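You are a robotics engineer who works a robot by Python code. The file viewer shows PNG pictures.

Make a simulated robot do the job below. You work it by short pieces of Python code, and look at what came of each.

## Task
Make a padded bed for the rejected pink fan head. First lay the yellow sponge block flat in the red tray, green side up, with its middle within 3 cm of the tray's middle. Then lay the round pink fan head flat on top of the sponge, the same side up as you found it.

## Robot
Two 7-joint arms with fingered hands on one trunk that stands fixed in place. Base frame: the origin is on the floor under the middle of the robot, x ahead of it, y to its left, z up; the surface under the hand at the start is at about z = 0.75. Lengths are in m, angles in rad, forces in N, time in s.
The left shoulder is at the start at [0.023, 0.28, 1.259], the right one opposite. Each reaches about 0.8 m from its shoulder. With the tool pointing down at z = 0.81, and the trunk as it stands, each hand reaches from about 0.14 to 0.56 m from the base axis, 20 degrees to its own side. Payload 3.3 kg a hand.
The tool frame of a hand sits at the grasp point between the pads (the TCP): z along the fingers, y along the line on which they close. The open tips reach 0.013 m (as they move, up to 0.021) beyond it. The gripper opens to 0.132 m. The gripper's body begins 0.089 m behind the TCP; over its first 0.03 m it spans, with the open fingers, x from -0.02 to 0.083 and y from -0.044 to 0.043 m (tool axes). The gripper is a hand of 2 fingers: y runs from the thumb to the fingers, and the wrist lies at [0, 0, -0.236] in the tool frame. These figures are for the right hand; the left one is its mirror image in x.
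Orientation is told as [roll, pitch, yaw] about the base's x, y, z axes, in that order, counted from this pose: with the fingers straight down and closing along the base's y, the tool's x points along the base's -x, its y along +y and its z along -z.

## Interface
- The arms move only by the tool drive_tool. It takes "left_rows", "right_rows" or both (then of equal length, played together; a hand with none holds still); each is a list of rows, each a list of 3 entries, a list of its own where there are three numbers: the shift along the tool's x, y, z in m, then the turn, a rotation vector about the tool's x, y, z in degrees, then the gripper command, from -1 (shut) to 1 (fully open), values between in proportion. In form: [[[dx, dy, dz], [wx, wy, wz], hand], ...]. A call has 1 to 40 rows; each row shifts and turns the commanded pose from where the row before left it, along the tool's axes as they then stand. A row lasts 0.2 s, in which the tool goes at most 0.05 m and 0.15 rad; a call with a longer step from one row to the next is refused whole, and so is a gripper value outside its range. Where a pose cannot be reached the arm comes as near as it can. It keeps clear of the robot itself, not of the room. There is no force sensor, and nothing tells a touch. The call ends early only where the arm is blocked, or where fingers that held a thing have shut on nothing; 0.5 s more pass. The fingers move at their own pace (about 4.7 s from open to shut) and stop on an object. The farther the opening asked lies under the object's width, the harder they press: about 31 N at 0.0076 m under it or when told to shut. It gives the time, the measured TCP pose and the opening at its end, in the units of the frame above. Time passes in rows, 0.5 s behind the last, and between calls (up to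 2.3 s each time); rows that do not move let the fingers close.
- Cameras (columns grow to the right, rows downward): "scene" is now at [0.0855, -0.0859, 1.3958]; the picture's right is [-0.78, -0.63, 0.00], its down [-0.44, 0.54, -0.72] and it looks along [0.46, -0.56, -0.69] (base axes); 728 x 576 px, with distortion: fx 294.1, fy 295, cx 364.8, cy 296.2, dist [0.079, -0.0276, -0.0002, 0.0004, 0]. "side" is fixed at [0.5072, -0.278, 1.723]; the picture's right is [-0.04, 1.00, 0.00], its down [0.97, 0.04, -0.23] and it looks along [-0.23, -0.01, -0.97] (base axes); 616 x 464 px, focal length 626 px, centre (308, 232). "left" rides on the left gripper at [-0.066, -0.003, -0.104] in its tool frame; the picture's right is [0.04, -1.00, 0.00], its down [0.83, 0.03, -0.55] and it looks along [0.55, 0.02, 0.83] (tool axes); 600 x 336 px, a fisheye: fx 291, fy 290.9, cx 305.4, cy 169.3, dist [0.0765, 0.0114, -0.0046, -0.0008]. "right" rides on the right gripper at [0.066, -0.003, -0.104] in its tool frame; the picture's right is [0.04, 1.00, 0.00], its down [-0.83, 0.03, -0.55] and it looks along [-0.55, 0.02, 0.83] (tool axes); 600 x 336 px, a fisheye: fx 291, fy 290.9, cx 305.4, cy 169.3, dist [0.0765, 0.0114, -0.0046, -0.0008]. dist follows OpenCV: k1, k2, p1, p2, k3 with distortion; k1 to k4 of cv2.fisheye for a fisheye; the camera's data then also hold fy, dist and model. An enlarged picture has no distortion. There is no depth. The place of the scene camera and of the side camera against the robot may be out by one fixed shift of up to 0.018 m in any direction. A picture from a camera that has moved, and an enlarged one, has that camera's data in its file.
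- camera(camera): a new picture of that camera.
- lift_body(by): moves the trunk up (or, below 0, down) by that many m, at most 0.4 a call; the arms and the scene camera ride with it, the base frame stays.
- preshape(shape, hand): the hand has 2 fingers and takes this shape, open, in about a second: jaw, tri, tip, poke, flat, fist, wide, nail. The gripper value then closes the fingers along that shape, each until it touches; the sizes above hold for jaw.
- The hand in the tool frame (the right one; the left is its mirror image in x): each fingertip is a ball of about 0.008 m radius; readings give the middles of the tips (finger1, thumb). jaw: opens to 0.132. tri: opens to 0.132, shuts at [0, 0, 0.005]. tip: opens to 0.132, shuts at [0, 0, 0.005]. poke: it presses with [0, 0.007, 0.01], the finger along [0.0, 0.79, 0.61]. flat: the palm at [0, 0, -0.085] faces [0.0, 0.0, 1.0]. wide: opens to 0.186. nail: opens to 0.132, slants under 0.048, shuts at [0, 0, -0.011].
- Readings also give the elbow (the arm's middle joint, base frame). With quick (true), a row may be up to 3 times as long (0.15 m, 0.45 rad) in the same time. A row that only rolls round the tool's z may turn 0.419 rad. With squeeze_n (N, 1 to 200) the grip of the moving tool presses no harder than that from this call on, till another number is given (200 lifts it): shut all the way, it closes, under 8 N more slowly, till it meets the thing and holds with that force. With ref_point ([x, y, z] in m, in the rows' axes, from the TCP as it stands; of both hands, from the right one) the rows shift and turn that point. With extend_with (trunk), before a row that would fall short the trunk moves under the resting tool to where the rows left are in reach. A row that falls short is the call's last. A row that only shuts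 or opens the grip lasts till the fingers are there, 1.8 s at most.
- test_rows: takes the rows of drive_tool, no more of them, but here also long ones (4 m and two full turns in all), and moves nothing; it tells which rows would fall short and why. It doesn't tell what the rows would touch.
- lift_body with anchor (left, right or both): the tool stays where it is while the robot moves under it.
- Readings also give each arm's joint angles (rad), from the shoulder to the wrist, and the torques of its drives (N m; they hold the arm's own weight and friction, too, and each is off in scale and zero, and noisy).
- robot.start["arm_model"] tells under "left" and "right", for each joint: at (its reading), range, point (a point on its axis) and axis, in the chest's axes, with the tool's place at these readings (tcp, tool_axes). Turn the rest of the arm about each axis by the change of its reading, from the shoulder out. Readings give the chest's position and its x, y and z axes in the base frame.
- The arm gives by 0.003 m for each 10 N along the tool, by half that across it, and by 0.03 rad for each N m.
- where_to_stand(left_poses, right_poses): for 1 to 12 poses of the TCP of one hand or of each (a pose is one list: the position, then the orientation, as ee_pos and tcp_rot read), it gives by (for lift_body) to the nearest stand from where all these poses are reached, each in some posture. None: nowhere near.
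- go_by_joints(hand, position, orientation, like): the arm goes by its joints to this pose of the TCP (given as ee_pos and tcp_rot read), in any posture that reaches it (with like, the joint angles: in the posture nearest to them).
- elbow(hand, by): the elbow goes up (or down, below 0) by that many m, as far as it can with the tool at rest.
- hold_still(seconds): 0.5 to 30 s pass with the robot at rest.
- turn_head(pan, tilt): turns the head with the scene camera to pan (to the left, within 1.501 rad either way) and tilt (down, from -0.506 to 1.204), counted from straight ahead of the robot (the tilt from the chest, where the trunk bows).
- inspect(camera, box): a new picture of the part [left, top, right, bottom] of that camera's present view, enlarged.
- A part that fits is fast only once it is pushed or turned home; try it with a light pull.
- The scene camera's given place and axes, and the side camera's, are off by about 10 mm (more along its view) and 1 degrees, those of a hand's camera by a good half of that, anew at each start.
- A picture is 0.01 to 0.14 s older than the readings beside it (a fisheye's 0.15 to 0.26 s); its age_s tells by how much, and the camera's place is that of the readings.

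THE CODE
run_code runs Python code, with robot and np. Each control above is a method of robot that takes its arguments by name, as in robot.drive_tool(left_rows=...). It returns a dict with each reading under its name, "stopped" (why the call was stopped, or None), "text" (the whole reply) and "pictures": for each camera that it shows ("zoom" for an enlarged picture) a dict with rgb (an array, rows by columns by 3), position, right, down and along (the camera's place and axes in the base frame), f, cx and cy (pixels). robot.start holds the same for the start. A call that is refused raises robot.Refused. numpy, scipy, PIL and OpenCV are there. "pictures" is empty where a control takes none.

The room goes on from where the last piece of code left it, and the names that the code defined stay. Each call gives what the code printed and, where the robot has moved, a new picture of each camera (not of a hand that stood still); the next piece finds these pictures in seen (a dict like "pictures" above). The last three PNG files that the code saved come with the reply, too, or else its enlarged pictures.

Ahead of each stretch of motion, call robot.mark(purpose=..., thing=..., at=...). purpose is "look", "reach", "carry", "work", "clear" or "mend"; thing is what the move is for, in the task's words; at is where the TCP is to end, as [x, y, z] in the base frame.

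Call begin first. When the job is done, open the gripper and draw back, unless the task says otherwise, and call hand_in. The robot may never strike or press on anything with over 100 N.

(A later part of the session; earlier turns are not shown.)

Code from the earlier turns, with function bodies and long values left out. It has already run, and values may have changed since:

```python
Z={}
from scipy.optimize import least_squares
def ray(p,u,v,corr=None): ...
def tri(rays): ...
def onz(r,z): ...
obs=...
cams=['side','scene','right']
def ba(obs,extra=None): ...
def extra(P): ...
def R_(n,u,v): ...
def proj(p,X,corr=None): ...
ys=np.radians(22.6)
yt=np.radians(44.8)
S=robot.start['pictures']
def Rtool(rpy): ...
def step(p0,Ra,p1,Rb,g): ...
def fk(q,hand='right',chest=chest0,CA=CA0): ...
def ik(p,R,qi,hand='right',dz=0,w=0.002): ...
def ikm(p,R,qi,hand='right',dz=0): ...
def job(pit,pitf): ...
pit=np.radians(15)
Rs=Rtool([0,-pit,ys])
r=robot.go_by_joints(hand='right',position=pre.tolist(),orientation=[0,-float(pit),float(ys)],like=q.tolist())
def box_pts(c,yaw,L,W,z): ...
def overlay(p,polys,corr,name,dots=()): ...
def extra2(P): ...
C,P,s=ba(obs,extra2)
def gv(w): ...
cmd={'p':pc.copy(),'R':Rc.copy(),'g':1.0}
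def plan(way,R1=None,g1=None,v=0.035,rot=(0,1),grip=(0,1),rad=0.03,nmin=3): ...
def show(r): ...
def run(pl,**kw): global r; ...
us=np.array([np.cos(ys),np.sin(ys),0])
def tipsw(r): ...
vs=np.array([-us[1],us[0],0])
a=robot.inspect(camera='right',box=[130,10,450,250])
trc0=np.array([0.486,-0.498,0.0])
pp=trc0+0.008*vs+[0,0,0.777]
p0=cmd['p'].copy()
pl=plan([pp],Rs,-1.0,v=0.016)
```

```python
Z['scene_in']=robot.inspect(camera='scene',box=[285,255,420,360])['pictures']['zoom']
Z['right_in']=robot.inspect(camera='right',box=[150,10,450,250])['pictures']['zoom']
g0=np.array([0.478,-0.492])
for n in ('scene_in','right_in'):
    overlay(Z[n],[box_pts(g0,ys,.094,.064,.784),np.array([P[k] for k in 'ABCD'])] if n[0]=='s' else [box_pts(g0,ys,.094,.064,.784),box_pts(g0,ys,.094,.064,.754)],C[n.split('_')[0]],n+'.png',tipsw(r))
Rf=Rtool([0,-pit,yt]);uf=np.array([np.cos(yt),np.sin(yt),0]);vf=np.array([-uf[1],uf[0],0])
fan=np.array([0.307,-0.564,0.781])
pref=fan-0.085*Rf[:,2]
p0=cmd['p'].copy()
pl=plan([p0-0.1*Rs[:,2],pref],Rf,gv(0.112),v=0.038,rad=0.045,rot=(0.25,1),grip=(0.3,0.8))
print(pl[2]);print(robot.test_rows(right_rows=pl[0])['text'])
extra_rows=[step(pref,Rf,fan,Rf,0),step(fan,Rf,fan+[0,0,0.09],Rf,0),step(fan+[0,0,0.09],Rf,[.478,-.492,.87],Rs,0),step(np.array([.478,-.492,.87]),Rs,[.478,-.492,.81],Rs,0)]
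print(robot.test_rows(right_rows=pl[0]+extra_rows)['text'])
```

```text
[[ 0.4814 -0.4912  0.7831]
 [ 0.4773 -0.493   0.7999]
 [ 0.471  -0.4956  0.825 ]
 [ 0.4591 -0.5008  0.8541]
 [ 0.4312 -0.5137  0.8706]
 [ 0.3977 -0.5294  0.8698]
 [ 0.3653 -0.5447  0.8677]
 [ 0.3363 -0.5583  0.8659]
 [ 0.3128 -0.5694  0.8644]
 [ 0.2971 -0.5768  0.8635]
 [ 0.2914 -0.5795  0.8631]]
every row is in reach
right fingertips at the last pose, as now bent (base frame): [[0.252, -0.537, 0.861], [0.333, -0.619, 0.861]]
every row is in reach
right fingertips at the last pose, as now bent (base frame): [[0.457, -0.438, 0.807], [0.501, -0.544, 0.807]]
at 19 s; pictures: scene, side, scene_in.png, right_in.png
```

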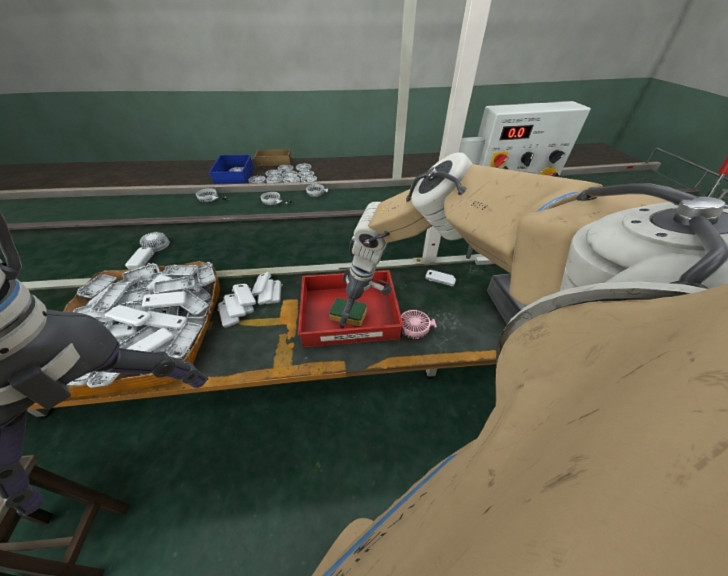

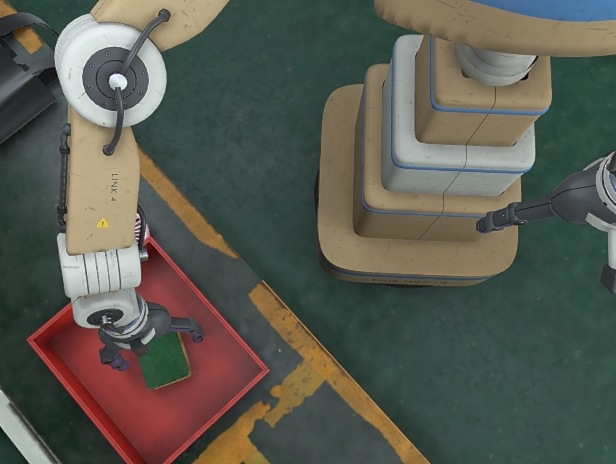

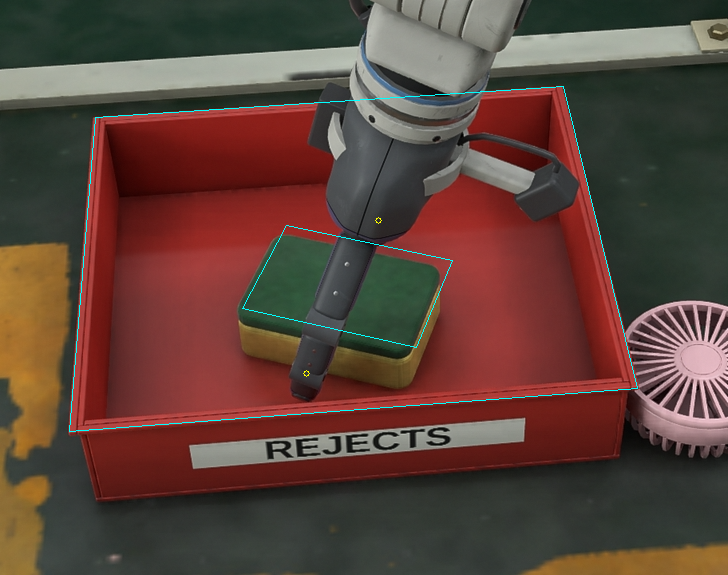

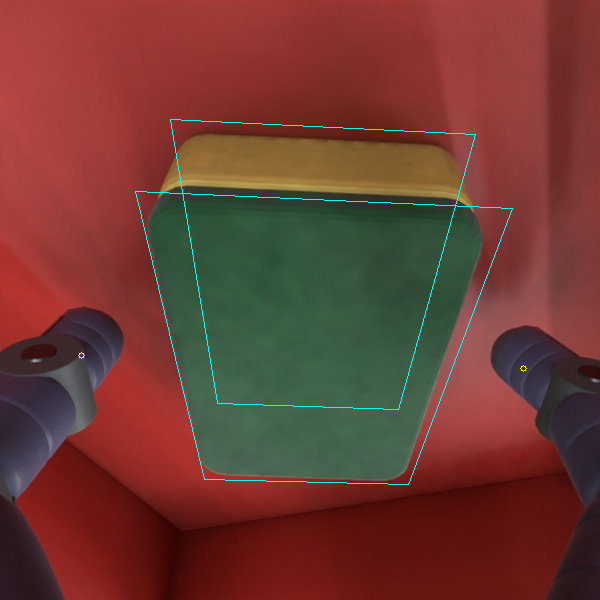

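```python
dev=[onz(ray(S['scene'],u,v,C['scene']),0.77) for u,v in ((490,278),(487,292),(510,320))]
print(dev)
assert min(np.linalg.norm((d-(pref-0.1*uf))[:2]) for d in dev)>0.08
robot.mark(purpose='reach',thing='pink fan head',at=fan.tolist())
run(pl)
```

```text
[array([ 0.2274, -0.8738,  0.77  ]), array([ 0.2082, -0.807 ,  0.77  ]), array([ 0.1158, -0.7395,  0.77  ])]
{'t': 22.4, 'stopped': None, 'right_ee_pos': [0.2931, -0.5781, 0.8656], 'right_tcp_rot': [0.003, -0.261, 0.777], 'right_gripper_width': 0.1108, 'right_fingertips': [[0.0001, 0.0635, 0.0056], [0.0001, -0.0651, 0.0054]], 'right_joint angles': [1.733, 1.541, -2.159, 1.468, -0.958, 0.239, -0.815], 'right_joint torques': [6.11, -1.65, 4.53, -0.35, 0.28, 0.0, 0.07]}
tips [[ 0.2495 -0.5319  0.8603]
 [ 0.3397 -0.6236  0.8602]] cmd [ 0.2914 -0.5795  0.8631]
at 22 s; pictures: scene, right, side
```

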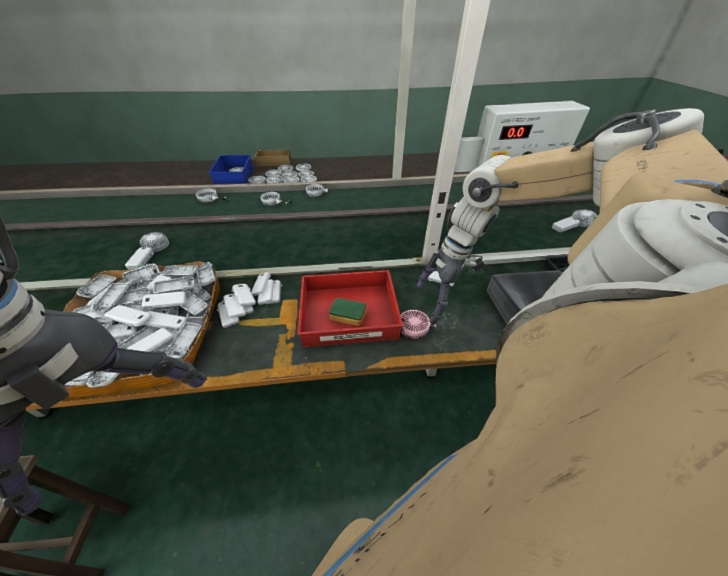

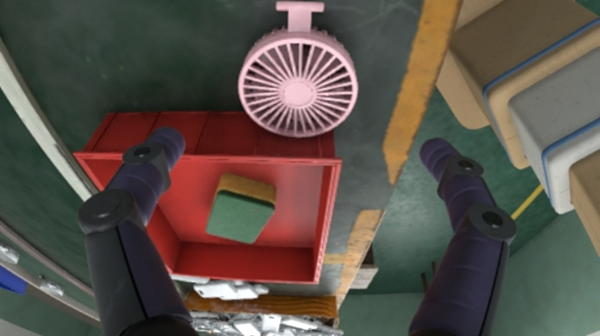

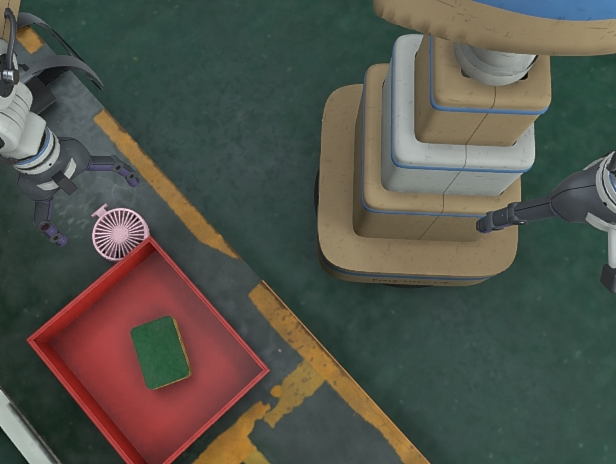

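```python
Z['right_f2']=robot.inspect(camera='right',box=[210,0,390,175])['pictures']['zoom']
Z['side_f2']=robot.inspect(camera='side',box=[10,140,190,275])['pictures']['zoom']
Z['scene_f2']=robot.inspect(camera='scene',box=[375,250,495,345])['pictures']['zoom']
tips2=tipsw(r)
def circ(c,R,z): return np.array([[c[0]+R*np.cos(a),c[1]+R*np.sin(a),z] for a in np.linspace(0,2*np.pi,48)])
for n in ('right_f2','side_f2','scene_f2'):
    overlay(Z[n],[circ(P['hub'],.0407,P['hub'][2])],C[n.split('_')[0]],n+'.png',list(tips2)+[P[k] for k in ('hub','T1','T2','A')])
```

```text
at 22 s; pictures: right_f2.png, side_f2.png, scene_f2.png
```

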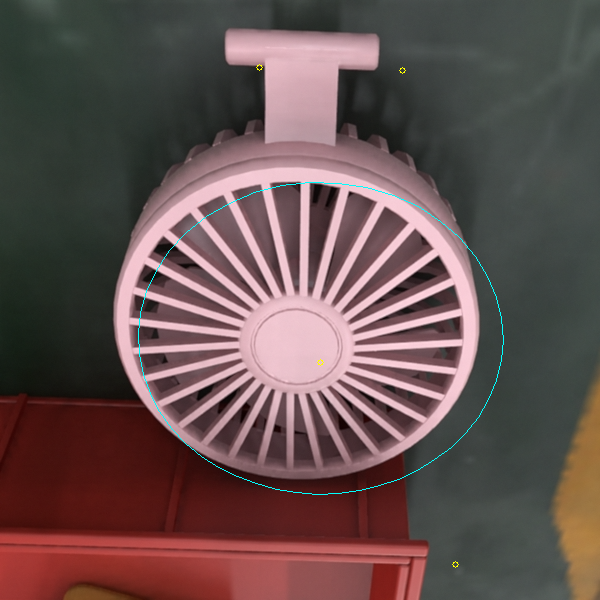

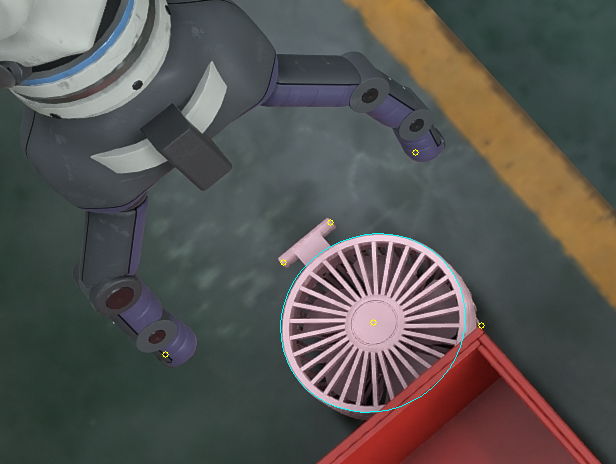

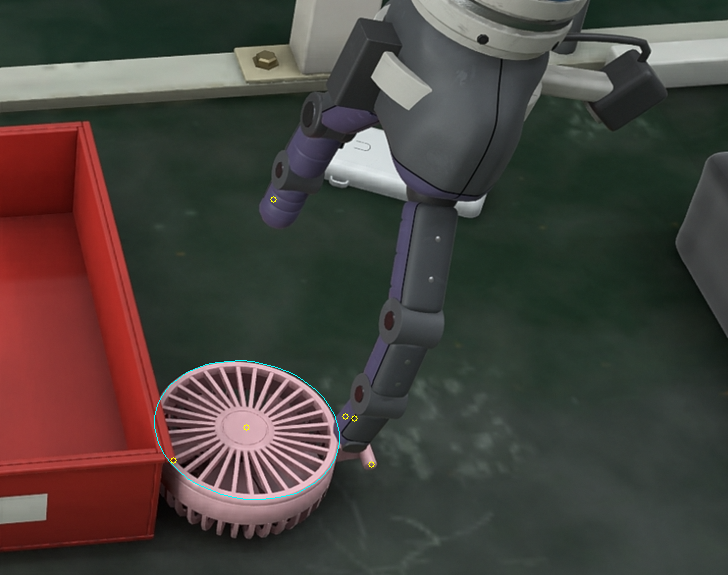

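```python
Z['right_t2']=robot.inspect(camera='right',box=[60,100,360,300])['pictures']['zoom']
Z['side_t2']=robot.inspect(camera='side',box=[0,225,300,464])['pictures']['zoom']
Z['scene_t2']=robot.inspect(camera='scene',box=[285,255,420,360])['pictures']['zoom']
```

```text
at 22 s; pictures: 080_zoom.png, 081_zoom.png, 082_zoom.png
```

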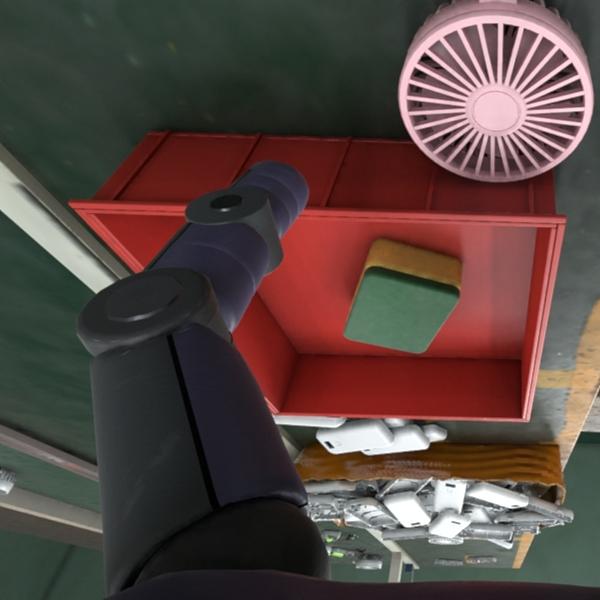

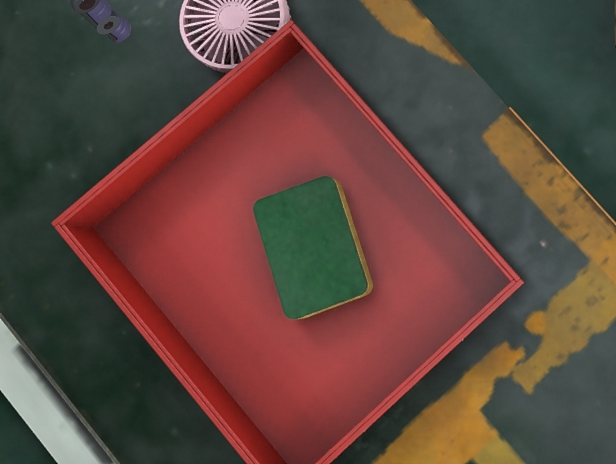

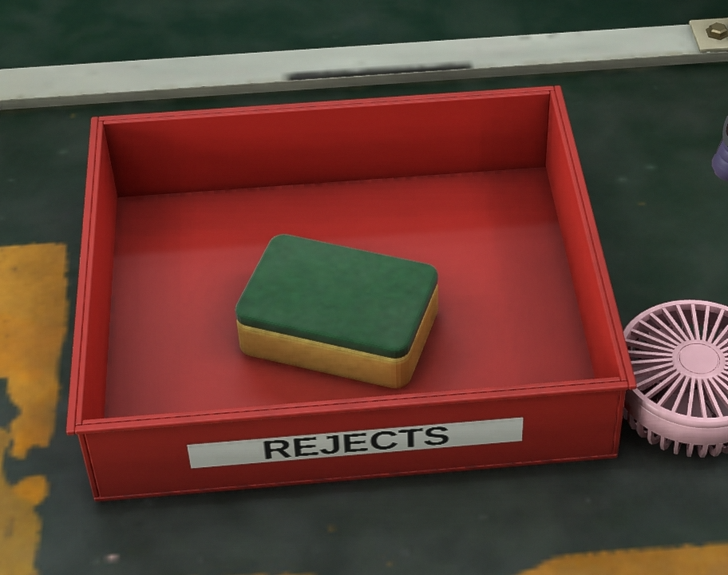

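```python
obs['hub']+=[('right_f2',296,346),('scene_f2',245,428)]
obs['T1']+=[('right_f2',379,52)];obs['T2']+=[('right_f2',226,47)]
obs['A']=[('side_fan',431,248),('scene_t2',631,378),('right_fan',460,286),('right_f2',428,557)]
obs['D']+=[('right_t2',70,207)];obs['B']+=[('right_t2',528,421)]
obs['n1']=[('side_t2',255,205),('scene_t2',435,268),('right_t2',369,269),('right_in',160,222)]
obs['n2']=[('side_t2',332,179),('scene_t2',402,350),('right_t2',458,293),('right_in',472,236)]
obs['n3']=[('side_t2',366,291),('scene_t2',238,314),('right_t2',422,351),('right_in',400,476)]
obs['n4']=[('side_t2',289,317),('scene_t2',277,236),('right_t2',346,335),('right_in',208,468)]
obs['s1']+=[('right_sp3',140,232)];obs['s2']+=[('right_sp3',440,244)];obs['s3']+=[('right_sp3',383,474)];obs['s4']+=[('right_sp3',197,469)]
def ba2(obs,extra):
    keys=list(obs)
    views=sorted({(n.split('_')[0],)+tuple(np.round(Z[n]['position'],3)) for l in obs.values() for n,_,_ in l if not n.startswith('side')})
    vid={n:views.index((n.split('_')[0],)+tuple(np.round(Z[n]['position'],3))) for l in obs.values() for n,_,_ in l if not n.startswith('side')}
    nv=len(views);o0=18+6*nv
    x0=np.concatenate([np.zeros(o0)]+[tri([R_(n,u,v) for n,u,v in obs[k]])[0] for k in keys])
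    def f(x,pr=False):
        r=[]
        Cc={c:x[6*i:6*i+6] for i,c in enumerate(cams)};V=x[18:o0].reshape(-1,6)
        for c in cams:
            s=(0.005,0.009) if c=='right' else (0.014,0.014)
            r+=list(Cc[c][:3]/s[0])+list(Cc[c][3:]/s[1])
        r+=list((V/[.001,.001,.001,.003,.003,.003]).ravel())
        Pp={k:x[o0+3*i:o0+3+3*i] for i,k in enumerate(keys)}
        for k in keys:
            for n,u,v in obs[k]:
                o,d=ray(Z[n],u,v,Cc[n.split('_')[0]]+(V[vid[n]] if n in vid else 0))
                e=np.cross(Pp[k]-o,d);r+=list(e/0.0008)
                if pr and np.linalg.norm(e)>0.0015: print(k,n,np.linalg.norm(e))
        return np.array(r+extra(Pp))
    s=least_squares(f,x0,loss='soft_l1',f_scale=2,max_nfev=25);f(s.x,True)
    print(views,s.x[18:o0].reshape(-1,6))
    return {c:s.x[6*i:6*i+6] for i,c in enumerate(cams)},{k:s.x[o0+3*i:o0+3+3*i] for i,k in enumerate(keys)},s
C,P,s=ba2(obs,extra2);print(s.cost)
for c in C: print(c,C[c].round(4))
for k in P: print(k,P[k].round(4))
spn=np.mean([P[k] for k in ('n1','n2','n3','n4')],0);trc=np.mean([P[k] for k in 'ABCD'],0);print(spn,trc,np.linalg.norm((spn-trc)[:2]))
for n in ('right_f2','side_f2','scene_f2'):
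    overlay(Z[n],[circ(P['hub'],.0407,P['hub'][2])],C[n.split('_')[0]],n+'.png',list(tips2)+[P[k] for k in ('hub','T1','T2','A')])
```

```text
A right_fan 0.0015369701560834547
Dfloor scene_tr 0.002001305499609224
Dfloor right_tr 0.0029993656796387345
[('right', np.float64(0.23), np.float64(-0.644), np.float64(0.947)), ('right', np.float64(0.259), np.float64(-0.49), np.float64(1.184)), ('right', np.float64(0.4), np.float64(-0.528), np.float64(0.861)), ('right', np.float64(0.41), np.float64(-0.294), np.float64(1.008)), ('right', np.float64(0.44), np.float64(-0.278), np.float64(0.86)), ('scene', np.float64(0.085), np.float64(-0.087), np.float64(1.396)), ('scene', np.float64(0.086), np.float64(-0.086), np.float64(1.396))] [[-0.0002  0.0003 -0.0003 -0.0002 -0.0003 -0.001 ]
 [ 0.      0.0002  0.0001 -0.0009  0.0007  0.0012]
 [ 0.0008 -0.0007 -0.0002  0.0002  0.0011 -0.0003]
 [-0.001   0.      0.0005  0.0001 -0.0019 -0.001 ]
 [ 0.0005  0.0003 -0.0002 -0.0003  0.0002  0.0005]
 [-0.0001  0.0001 -0.0002 -0.0007 -0.0002  0.0007]
 [ 0.0001 -0.0001  0.0001  0.0006 -0.0005 -0.0005]]
44.913853228440615
side [-0.0076  0.002   0.0018 -0.0117  0.0164 -0.0127]
scene [ 0.007   0.0204 -0.0046 -0.0011 -0.0196  0.0038]
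right [ 0.0015  0.0014 -0.0025 -0.0115 -0.0006 -0.0049]
A [ 0.318  -0.512   0.8077]
B [ 0.5051 -0.3236  0.8074]
C [ 0.6676 -0.4828  0.8076]
D [ 0.4783 -0.672   0.8075]
hub [ 0.3121 -0.5656  0.7819]
T1 [ 0.263  -0.5951  0.7668]
T2 [ 0.2831 -0.6148  0.7661]
spot [ 0.4753 -0.3109  0.7476]
Dfloor [ 0.4799 -0.6593  0.753 ]
Cfloor [ 0.6578 -0.4828  0.7525]
edge [ 0.3683 -0.3438  0.7464]
Bfoot [ 0.5055 -0.3291  0.7478]
s1 [ 0.5032 -0.2838  0.7793]
s2 [ 0.4807 -0.2285  0.7777]
s3 [ 0.5634 -0.1934  0.7789]
s4 [ 0.5863 -0.2493  0.7791]
n1 [ 0.4573 -0.5328  0.7777]
n2 [ 0.4341 -0.4769  0.7777]
n3 [ 0.5158 -0.4418  0.7796]
n4 [ 0.5391 -0.4979  0.7794]
[ 0.4866 -0.4873  0.7786] [ 0.4923 -0.4976  0.8076] 0.011716399123202529
at 22 s; pictures: right_f2.png, side_f2.png, scene_f2.png
```

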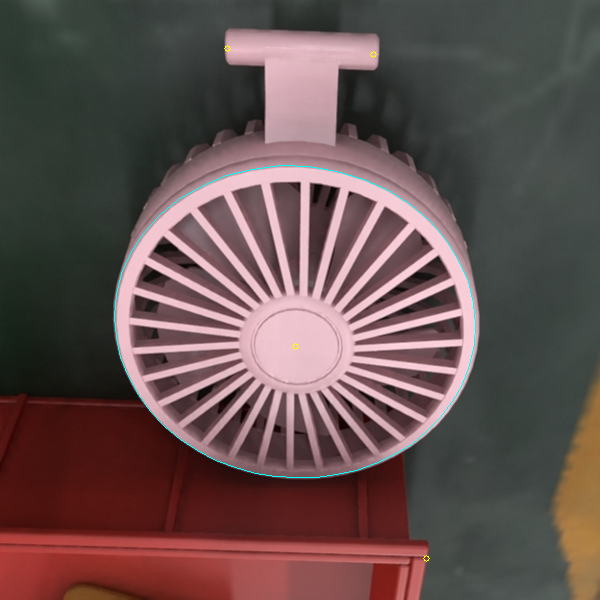

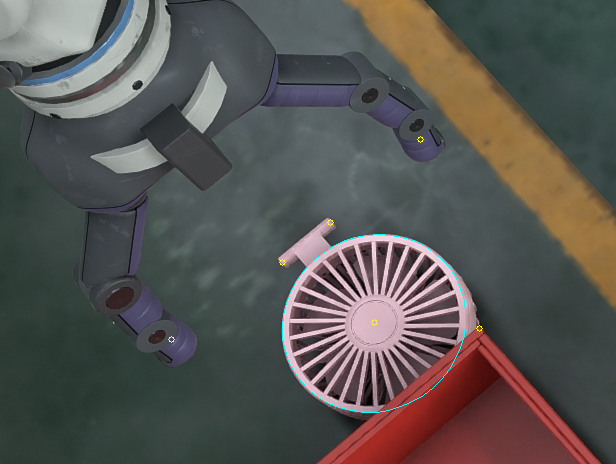

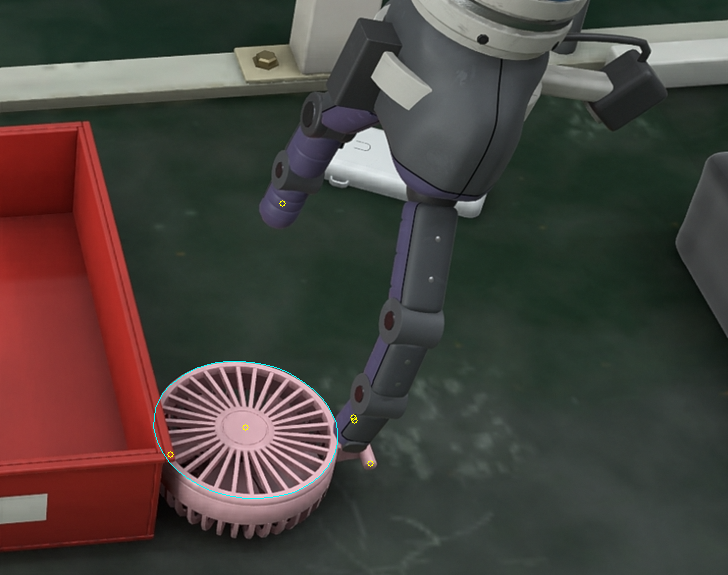

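```python
fan=np.array([0.3112,-0.5664,0.773])-0.005*Rf[:,2]+0.0005*vf
robot.mark(purpose='reach',thing='pink fan head',at=fan.tolist())
run(plan([fan],Rf,gv(0.102),v=0.02,grip=(0.3,1)))
Z['right_f3']=robot.inspect(camera='right',box=[140,10,460,250])['pictures']['zoom']
Z['side_f3']=robot.inspect(camera='side',box=[50,170,190,280])['pictures']['zoom']
Z['scene_f3']=robot.inspect(camera='scene',box=[375,280,475,360])['pictures']['zoom']
for n in ('right_f3','side_f3','scene_f3'):
    overlay(Z[n],[circ(P['hub'],.0407,P['hub'][2])],C[n.split('_')[0]],n+'.png',list(tipsw(r))+[P[k] for k in ('hub','T1','T2','A')])
```

```text
{'t': 24.3, 'stopped': None, 'right_ee_pos': [0.3092, -0.5663, 0.7803], 'right_tcp_rot': [0.003, -0.261, 0.777], 'right_gripper_width': 0.1017, 'right_fingertips': [[-0.0004, 0.0589, 0.0057], [0.0003, -0.0597, 0.0044]], 'right_joint angles': [1.339, 1.325, -2.159, 1.304, -0.548, 0.304, -0.675], 'right_joint torques': [8.49, 3.54, 3.48, -0.67, 0.22, -0.09, 0.09]}
tips [[ 0.2692 -0.523   0.7751]
 [ 0.3517 -0.6082  0.7758]] cmd [ 0.3099 -0.567   0.7778]
at 24 s; pictures: scene, right, side, right_f3.png, side_f3.png, scene_f3.png
```

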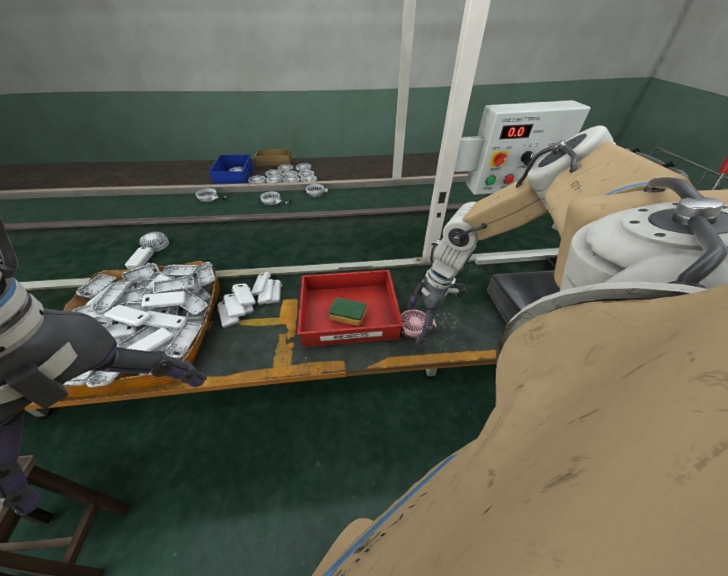

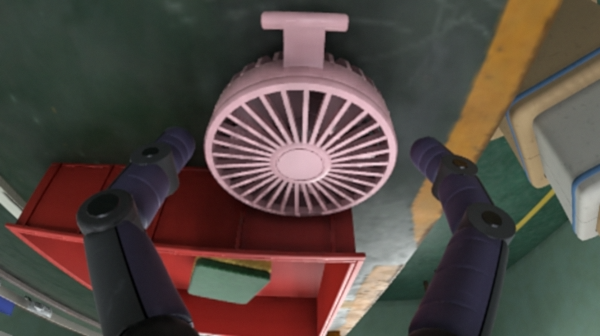

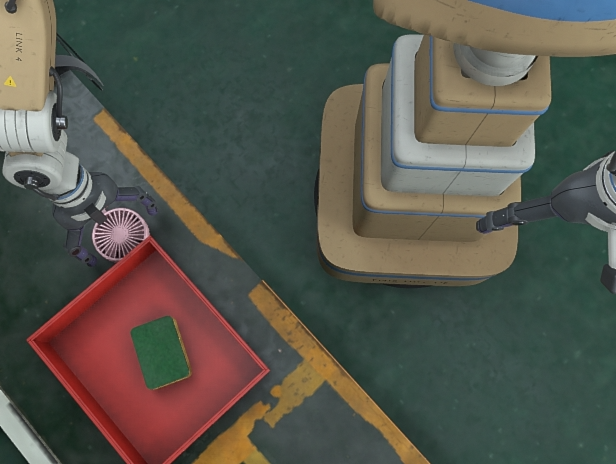

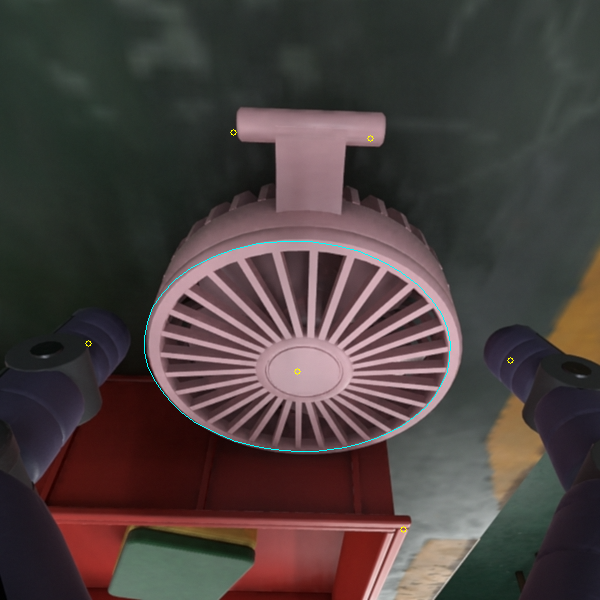

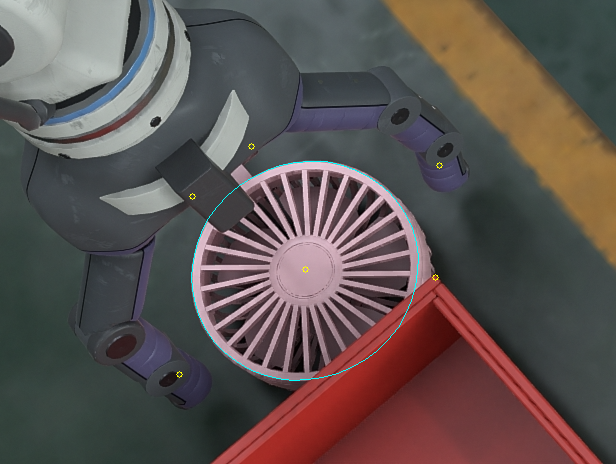

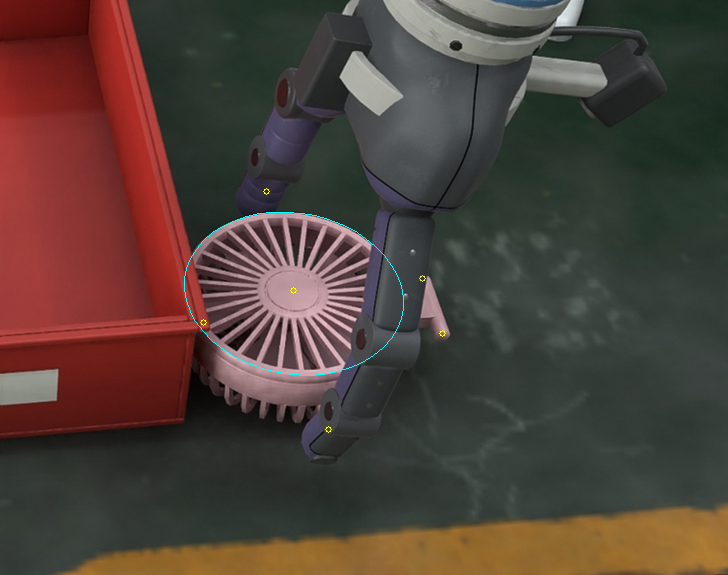

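```python
run(([[[0,0,0],[0,0,0],-1.0]],{'g':-1.0}),squeeze_n=10)
Z['right_f4']=robot.inspect(camera='right',box=[140,10,460,250])['pictures']['zoom']
Z['side_f4']=robot.inspect(camera='side',box=[50,170,190,280])['pictures']['zoom']
Z['scene_f4']=robot.inspect(camera='scene',box=[375,280,475,360])['pictures']['zoom']
rg_=r
```

```text
{'t': 26.2, 'stopped': None, 'right_ee_pos': [0.3094, -0.5665, 0.7804], 'right_tcp_rot': [0.003, -0.261, 0.777], 'right_gripper_width': 0.0759, 'right_fingertips': [[-0.0005, 0.0451, 0.0047], [-0.0002, -0.049, 0.0043]], 'right_joint angles': [1.34, 1.325, -2.159, 1.304, -0.548, 0.304, -0.675], 'right_joint torques': [7.69, 2.71, 3.29, -1.08, 0.35, 0.02, 0.06]}
tips [[ 0.279  -0.5332  0.7761]
 [ 0.3447 -0.6005  0.7762]] cmd [ 0.3099 -0.567   0.7778]
at 26 s; pictures: scene, right, side, 091_zoom.png, 092_zoom.png, 093_zoom.png
```

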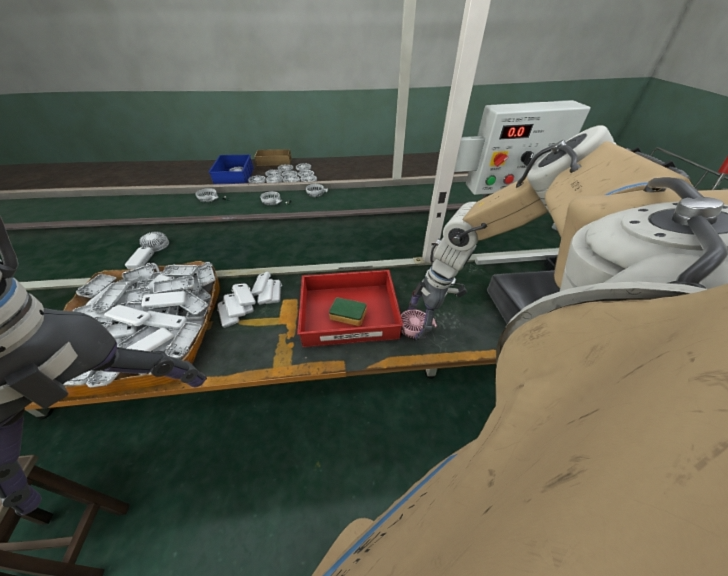

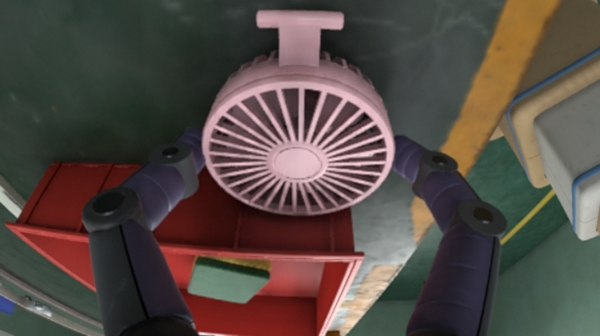

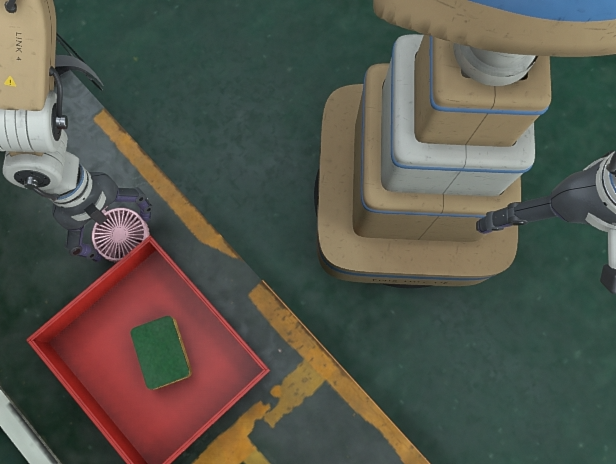

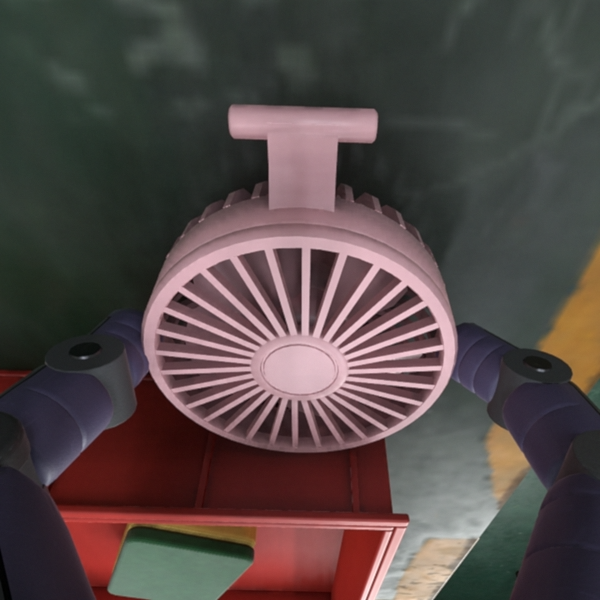

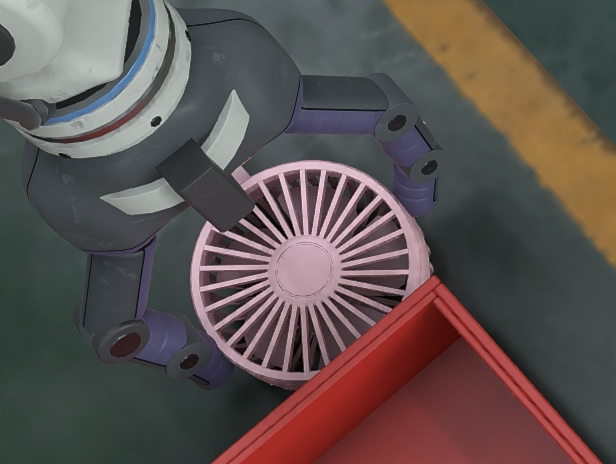

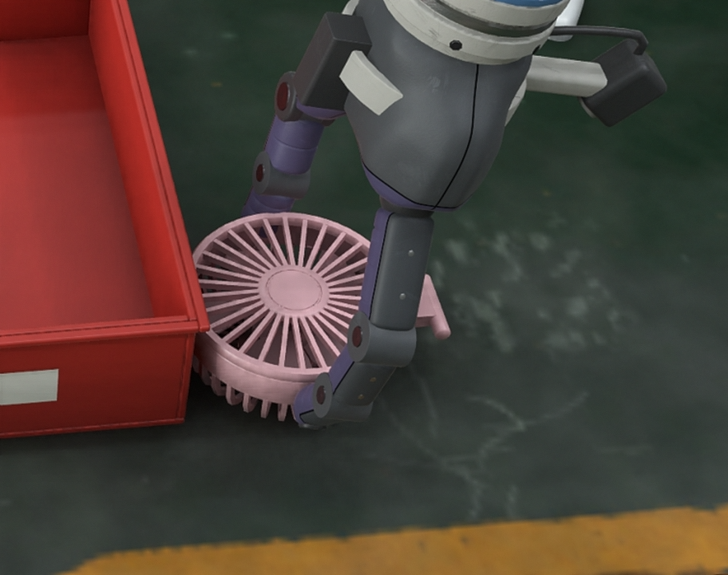

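```python
pf=np.array([0.4862,-0.4878,0])-0.002*us+0.0013*vs+[0,0,fan[2]+0.033]
p0=cmd['p'].copy()
pl=plan([p0-0.032*uf+[0,0,0.105],[pf[0],pf[1],0.883],[pf[0],pf[1],0.838]],Rs,-1.0,v=0.028,rad=0.035,rot=(0.3,0.85))
print(len(pl[0]));print(np.c_[(P['A']-pl[2])@uf-0.043,pl[2][:,2]-0.031][:12].T)
robot.mark(purpose='carry',thing='pink fan head',at=pf.tolist())
run(pl)
Z['right_f5']=robot.inspect(camera='right',box=[140,10,460,250])['pictures']['zoom']
Z['side_f5']=robot.inspect(camera='side',box=[80,295,230,410])['pictures']['zoom']
Z['scene_f5']=robot.inspect(camera='scene',box=[300,260,400,340])['pictures']['zoom']
```

```text
19
[[ 0.0023  0.0046  0.0082  0.0131  0.0188  0.025   0.0184 -0.0058 -0.0317 -0.058  -0.0839 -0.1089]
 [ 0.7495  0.7571  0.7691  0.7849  0.8039  0.8256  0.8475  0.8519  0.8519  0.8519  0.8519  0.8519]]
{'t': 30.3, 'stopped': None, 'right_ee_pos': [0.483, -0.4865, 0.8387], 'right_tcp_rot': [0.002, -0.256, 0.393], 'right_gripper_width': 0.0753, 'right_fingertips': [[-0.0005, 0.0451, 0.0047], [-0.0002, -0.049, 0.0043]], 'right_joint angles': [1.449, 0.894, -1.948, 1.025, -0.85, 0.213, -0.157], 'right_joint torques': [13.79, 1.27, 3.92, -1.09, 0.46, -0.18, 0.06]}
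tips [[ 0.4672 -0.4442  0.8344]
 [ 0.503  -0.5313  0.8345]] cmd [ 0.4839 -0.4874  0.838 ]
at 30 s; pictures: scene, right, side, 097_zoom.png, 098_zoom.png, 099_zoom.png
```

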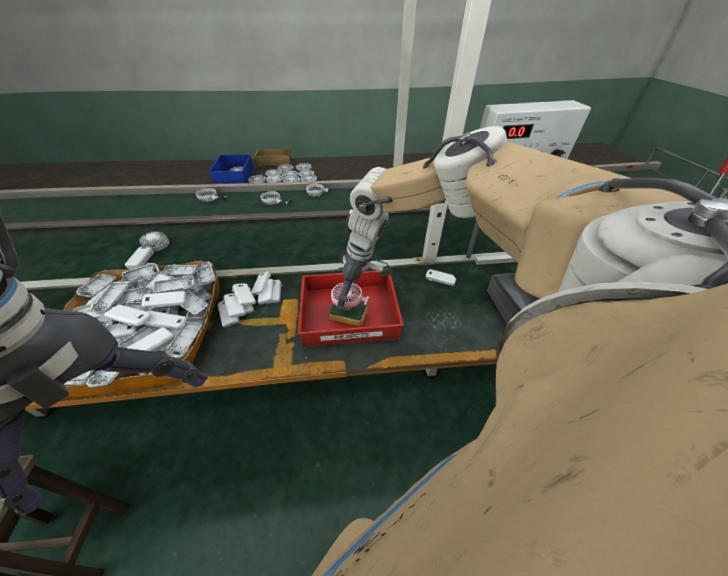

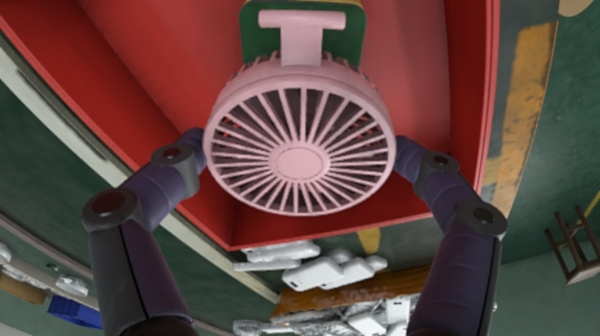

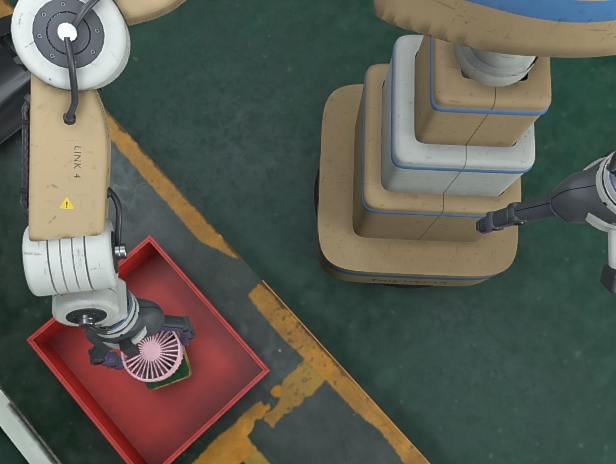

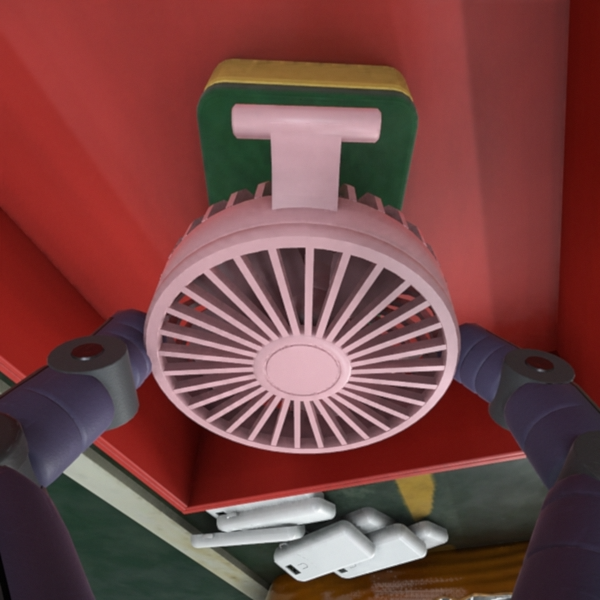

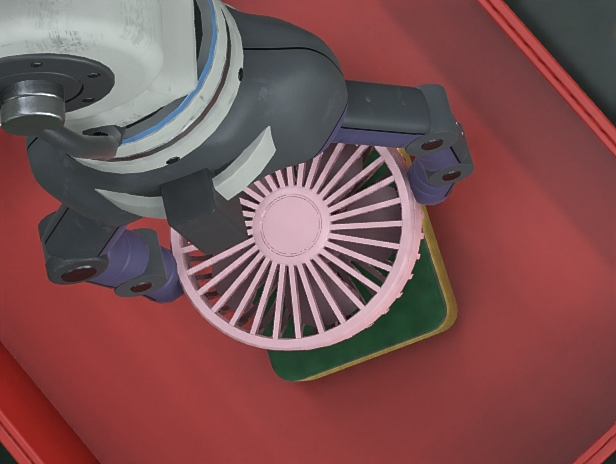

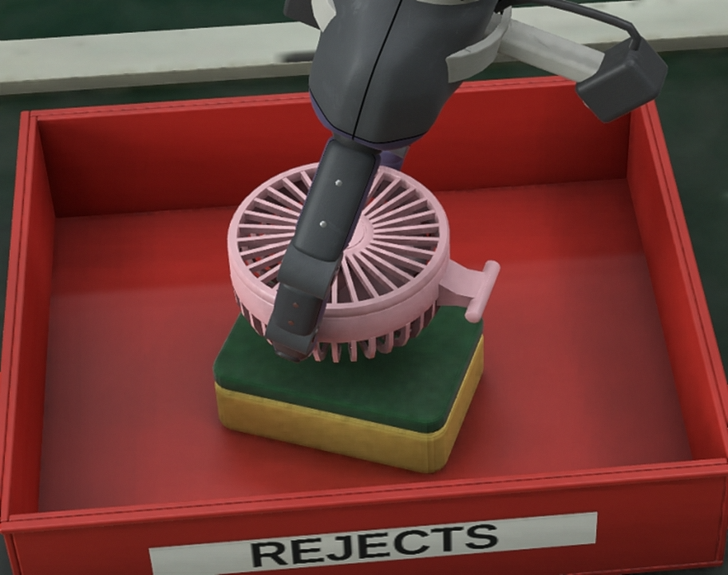

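```python
h,e=tri([R_('side_f5',291,225),R_('right_f5',302,371),R_('scene_f5',340,233)]);print('hub',h,e)
print('hub side at z',onz(R_('side_f5',291,225),0.840))
for z in (0.779,0.783):
    print(z,'side',np.mean([onz(R_(*obs[k][0]),z) for k in ('n1','n2','n3','n4')],0),'scene',np.mean([onz(R_(*obs[k][1]),z) for k in ('n1','n2','n3','n4')],0))
# seam green/yellow at near corner, in the tray vs on the table
print('seam tray',tri([R_('scene_f5',434,431),R_('right_f5',411,98),R_('right_in',467,203)]))
print('seam table',tri([R_('scene_sp',462,399),R_('right_sp2',484,171),R_('right_sp3',434,211)]))
print(pf)
```

```text
hub [ 0.4863 -0.4868  0.8398] [0.0002, 0.0001, 0.0003]
hub side at z [ 0.4865 -0.4866  0.84  ]
0.779 side [ 0.4867 -0.487   0.779 ] scene [ 0.4867 -0.4881  0.779 ]
0.783 side [ 0.4868 -0.4861  0.783 ] scene [ 0.4839 -0.4854  0.783 ]
seam tray (array([ 0.4329, -0.4783,  0.7724]), [0.0015, 0.0013, 0.001])
seam table (array([ 0.4807, -0.2288,  0.7679]), [0.001, 0.0015, 0.0016])
[ 0.4839 -0.4874  0.8108]
at 30 s; pictures: none, as the robot has not moved
```

```python
run(plan([pf],Rs,-1.0,v=0.009))
Z['right_f6']=robot.inspect(camera='right',box=[140,0,460,240])['pictures']['zoom']
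Z['scene_f6']=robot.inspect(camera='scene',box=[310,275,390,335])['pictures']['zoom']
```

```text
{'t': 31.7, 'stopped': None, 'right_ee_pos': [0.4838, -0.4871, 0.8144], 'right_tcp_rot': [0.002, -0.257, 0.394], 'right_gripper_width': 0.0752, 'right_fingertips': [[-0.0005, 0.0451, 0.0047], [-0.0002, -0.049, 0.0043]], 'right_joint angles': [1.375, 0.85, -1.948, 0.942, -0.791, 0.237, -0.169], 'right_joint torques': [12.08, 2.21, 2.52, -0.89, 0.11, -0.29, 0.03]}
tips [[ 0.468  -0.4448  0.8101]
 [ 0.5038 -0.5318  0.8102]] cmd [ 0.4839 -0.4874  0.8108]
at 32 s; pictures: scene, right, side, 103_zoom.png, 104_zoom.png
```

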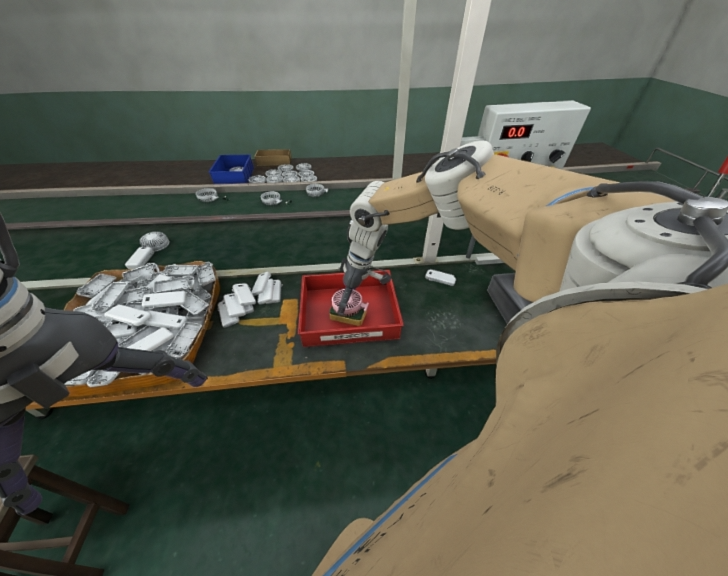

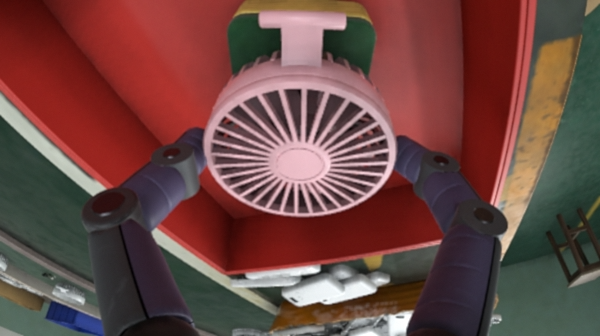

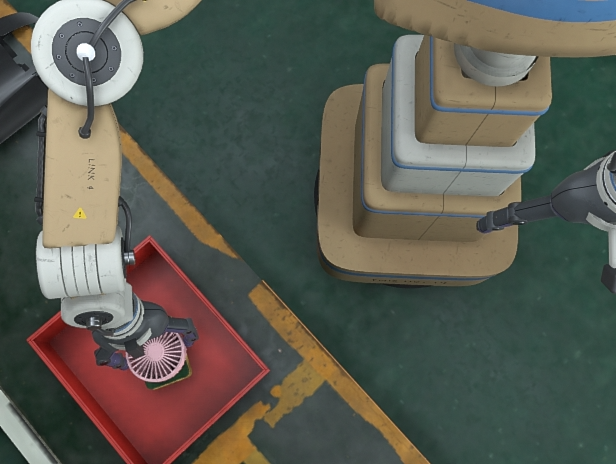

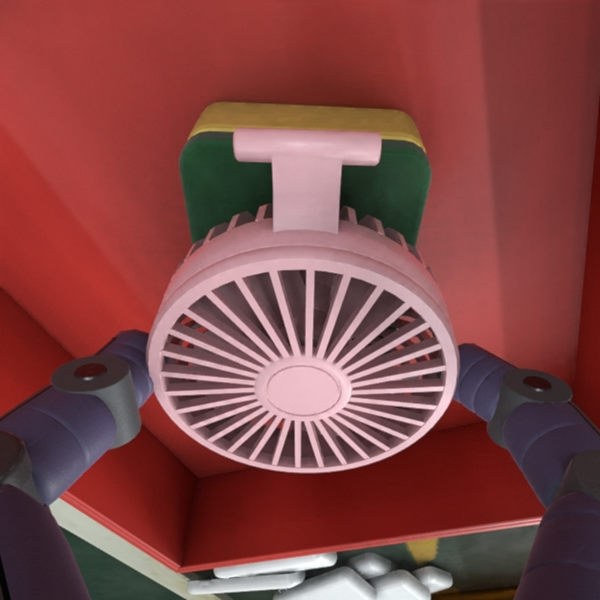

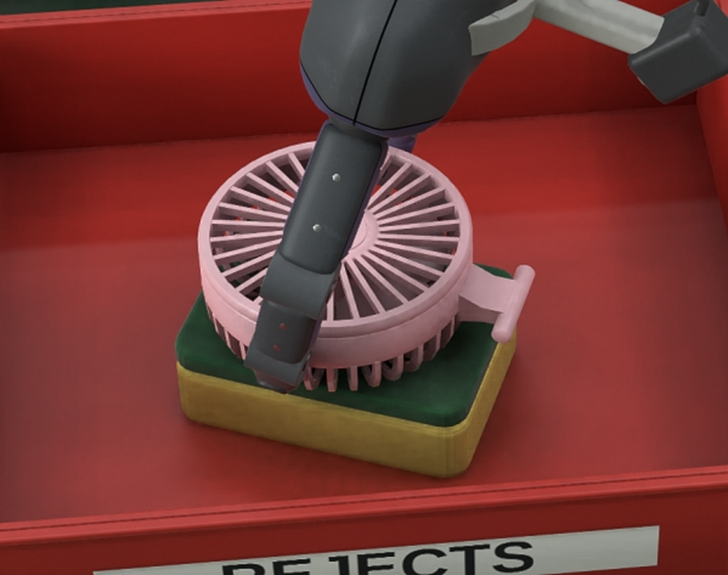

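```python
end=cmd['p']-0.14*Rs[:,2]
robot.mark(purpose='clear',thing='pink fan head',at=end.tolist())
g=gv(0.112)
run(([[[0,0,0],[0,0,0],g]],{'g':g}))
if r['right_gripper_width']>0.1:
    run(plan([end],Rs,g,v=0.03))
Z['right_e']=robot.inspect(camera='right',box=[200,0,410,150])['pictures']['zoom']
Z['side_e']=robot.inspect(camera='side',box=[0,225,300,464])['pictures']['zoom']
Z['scene_e']=robot.inspect(camera='scene',box=[285,255,420,360])['pictures']['zoom']
```

```text
{'t': 33.0, 'stopped': None, 'right_ee_pos': [0.4836, -0.4886, 0.8116], 'right_tcp_rot': [0.004, -0.256, 0.392], 'right_gripper_width': 0.1103, 'right_fingertips': [[-0.0005, 0.0652, 0.0052], [0.0, -0.0653, 0.0042]], 'right_joint angles': [1.374, 0.85, -1.948, 0.942, -0.789, 0.236, -0.169], 'right_joint torques': [14.37, 2.11, 3.32, -0.88, 0.34, -0.14, 0.07]}
tips [[ 0.4603 -0.4277  0.8069]
 [ 0.5096 -0.5485  0.8073]] cmd [ 0.4839 -0.4874  0.8108]
{'t': 34.9, 'stopped': None, 'right_ee_pos': [0.4505, -0.4995, 0.9474], 'right_tcp_rot': [0.001, -0.258, 0.393], 'right_gripper_width': 0.1104, 'right_fingertips': [[0.0, 0.0637, 0.0051], [0.0, -0.0653, 0.0042]], 'right_joint angles': [1.758, 1.117, -1.906, 1.351, -1.154, 0.148, -0.127], 'right_joint torques': [11.67, -1.86, 4.92, -0.53, 0.31, -0.04, 0.01]}
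tips [[ 0.4273 -0.4402  0.9425]
 [ 0.4765 -0.5594  0.9433]] cmd [ 0.4504 -0.5013  0.9461]
at 35 s; pictures: scene, right, side, 110_zoom.png, 111_zoom.png, 112_zoom.png
```

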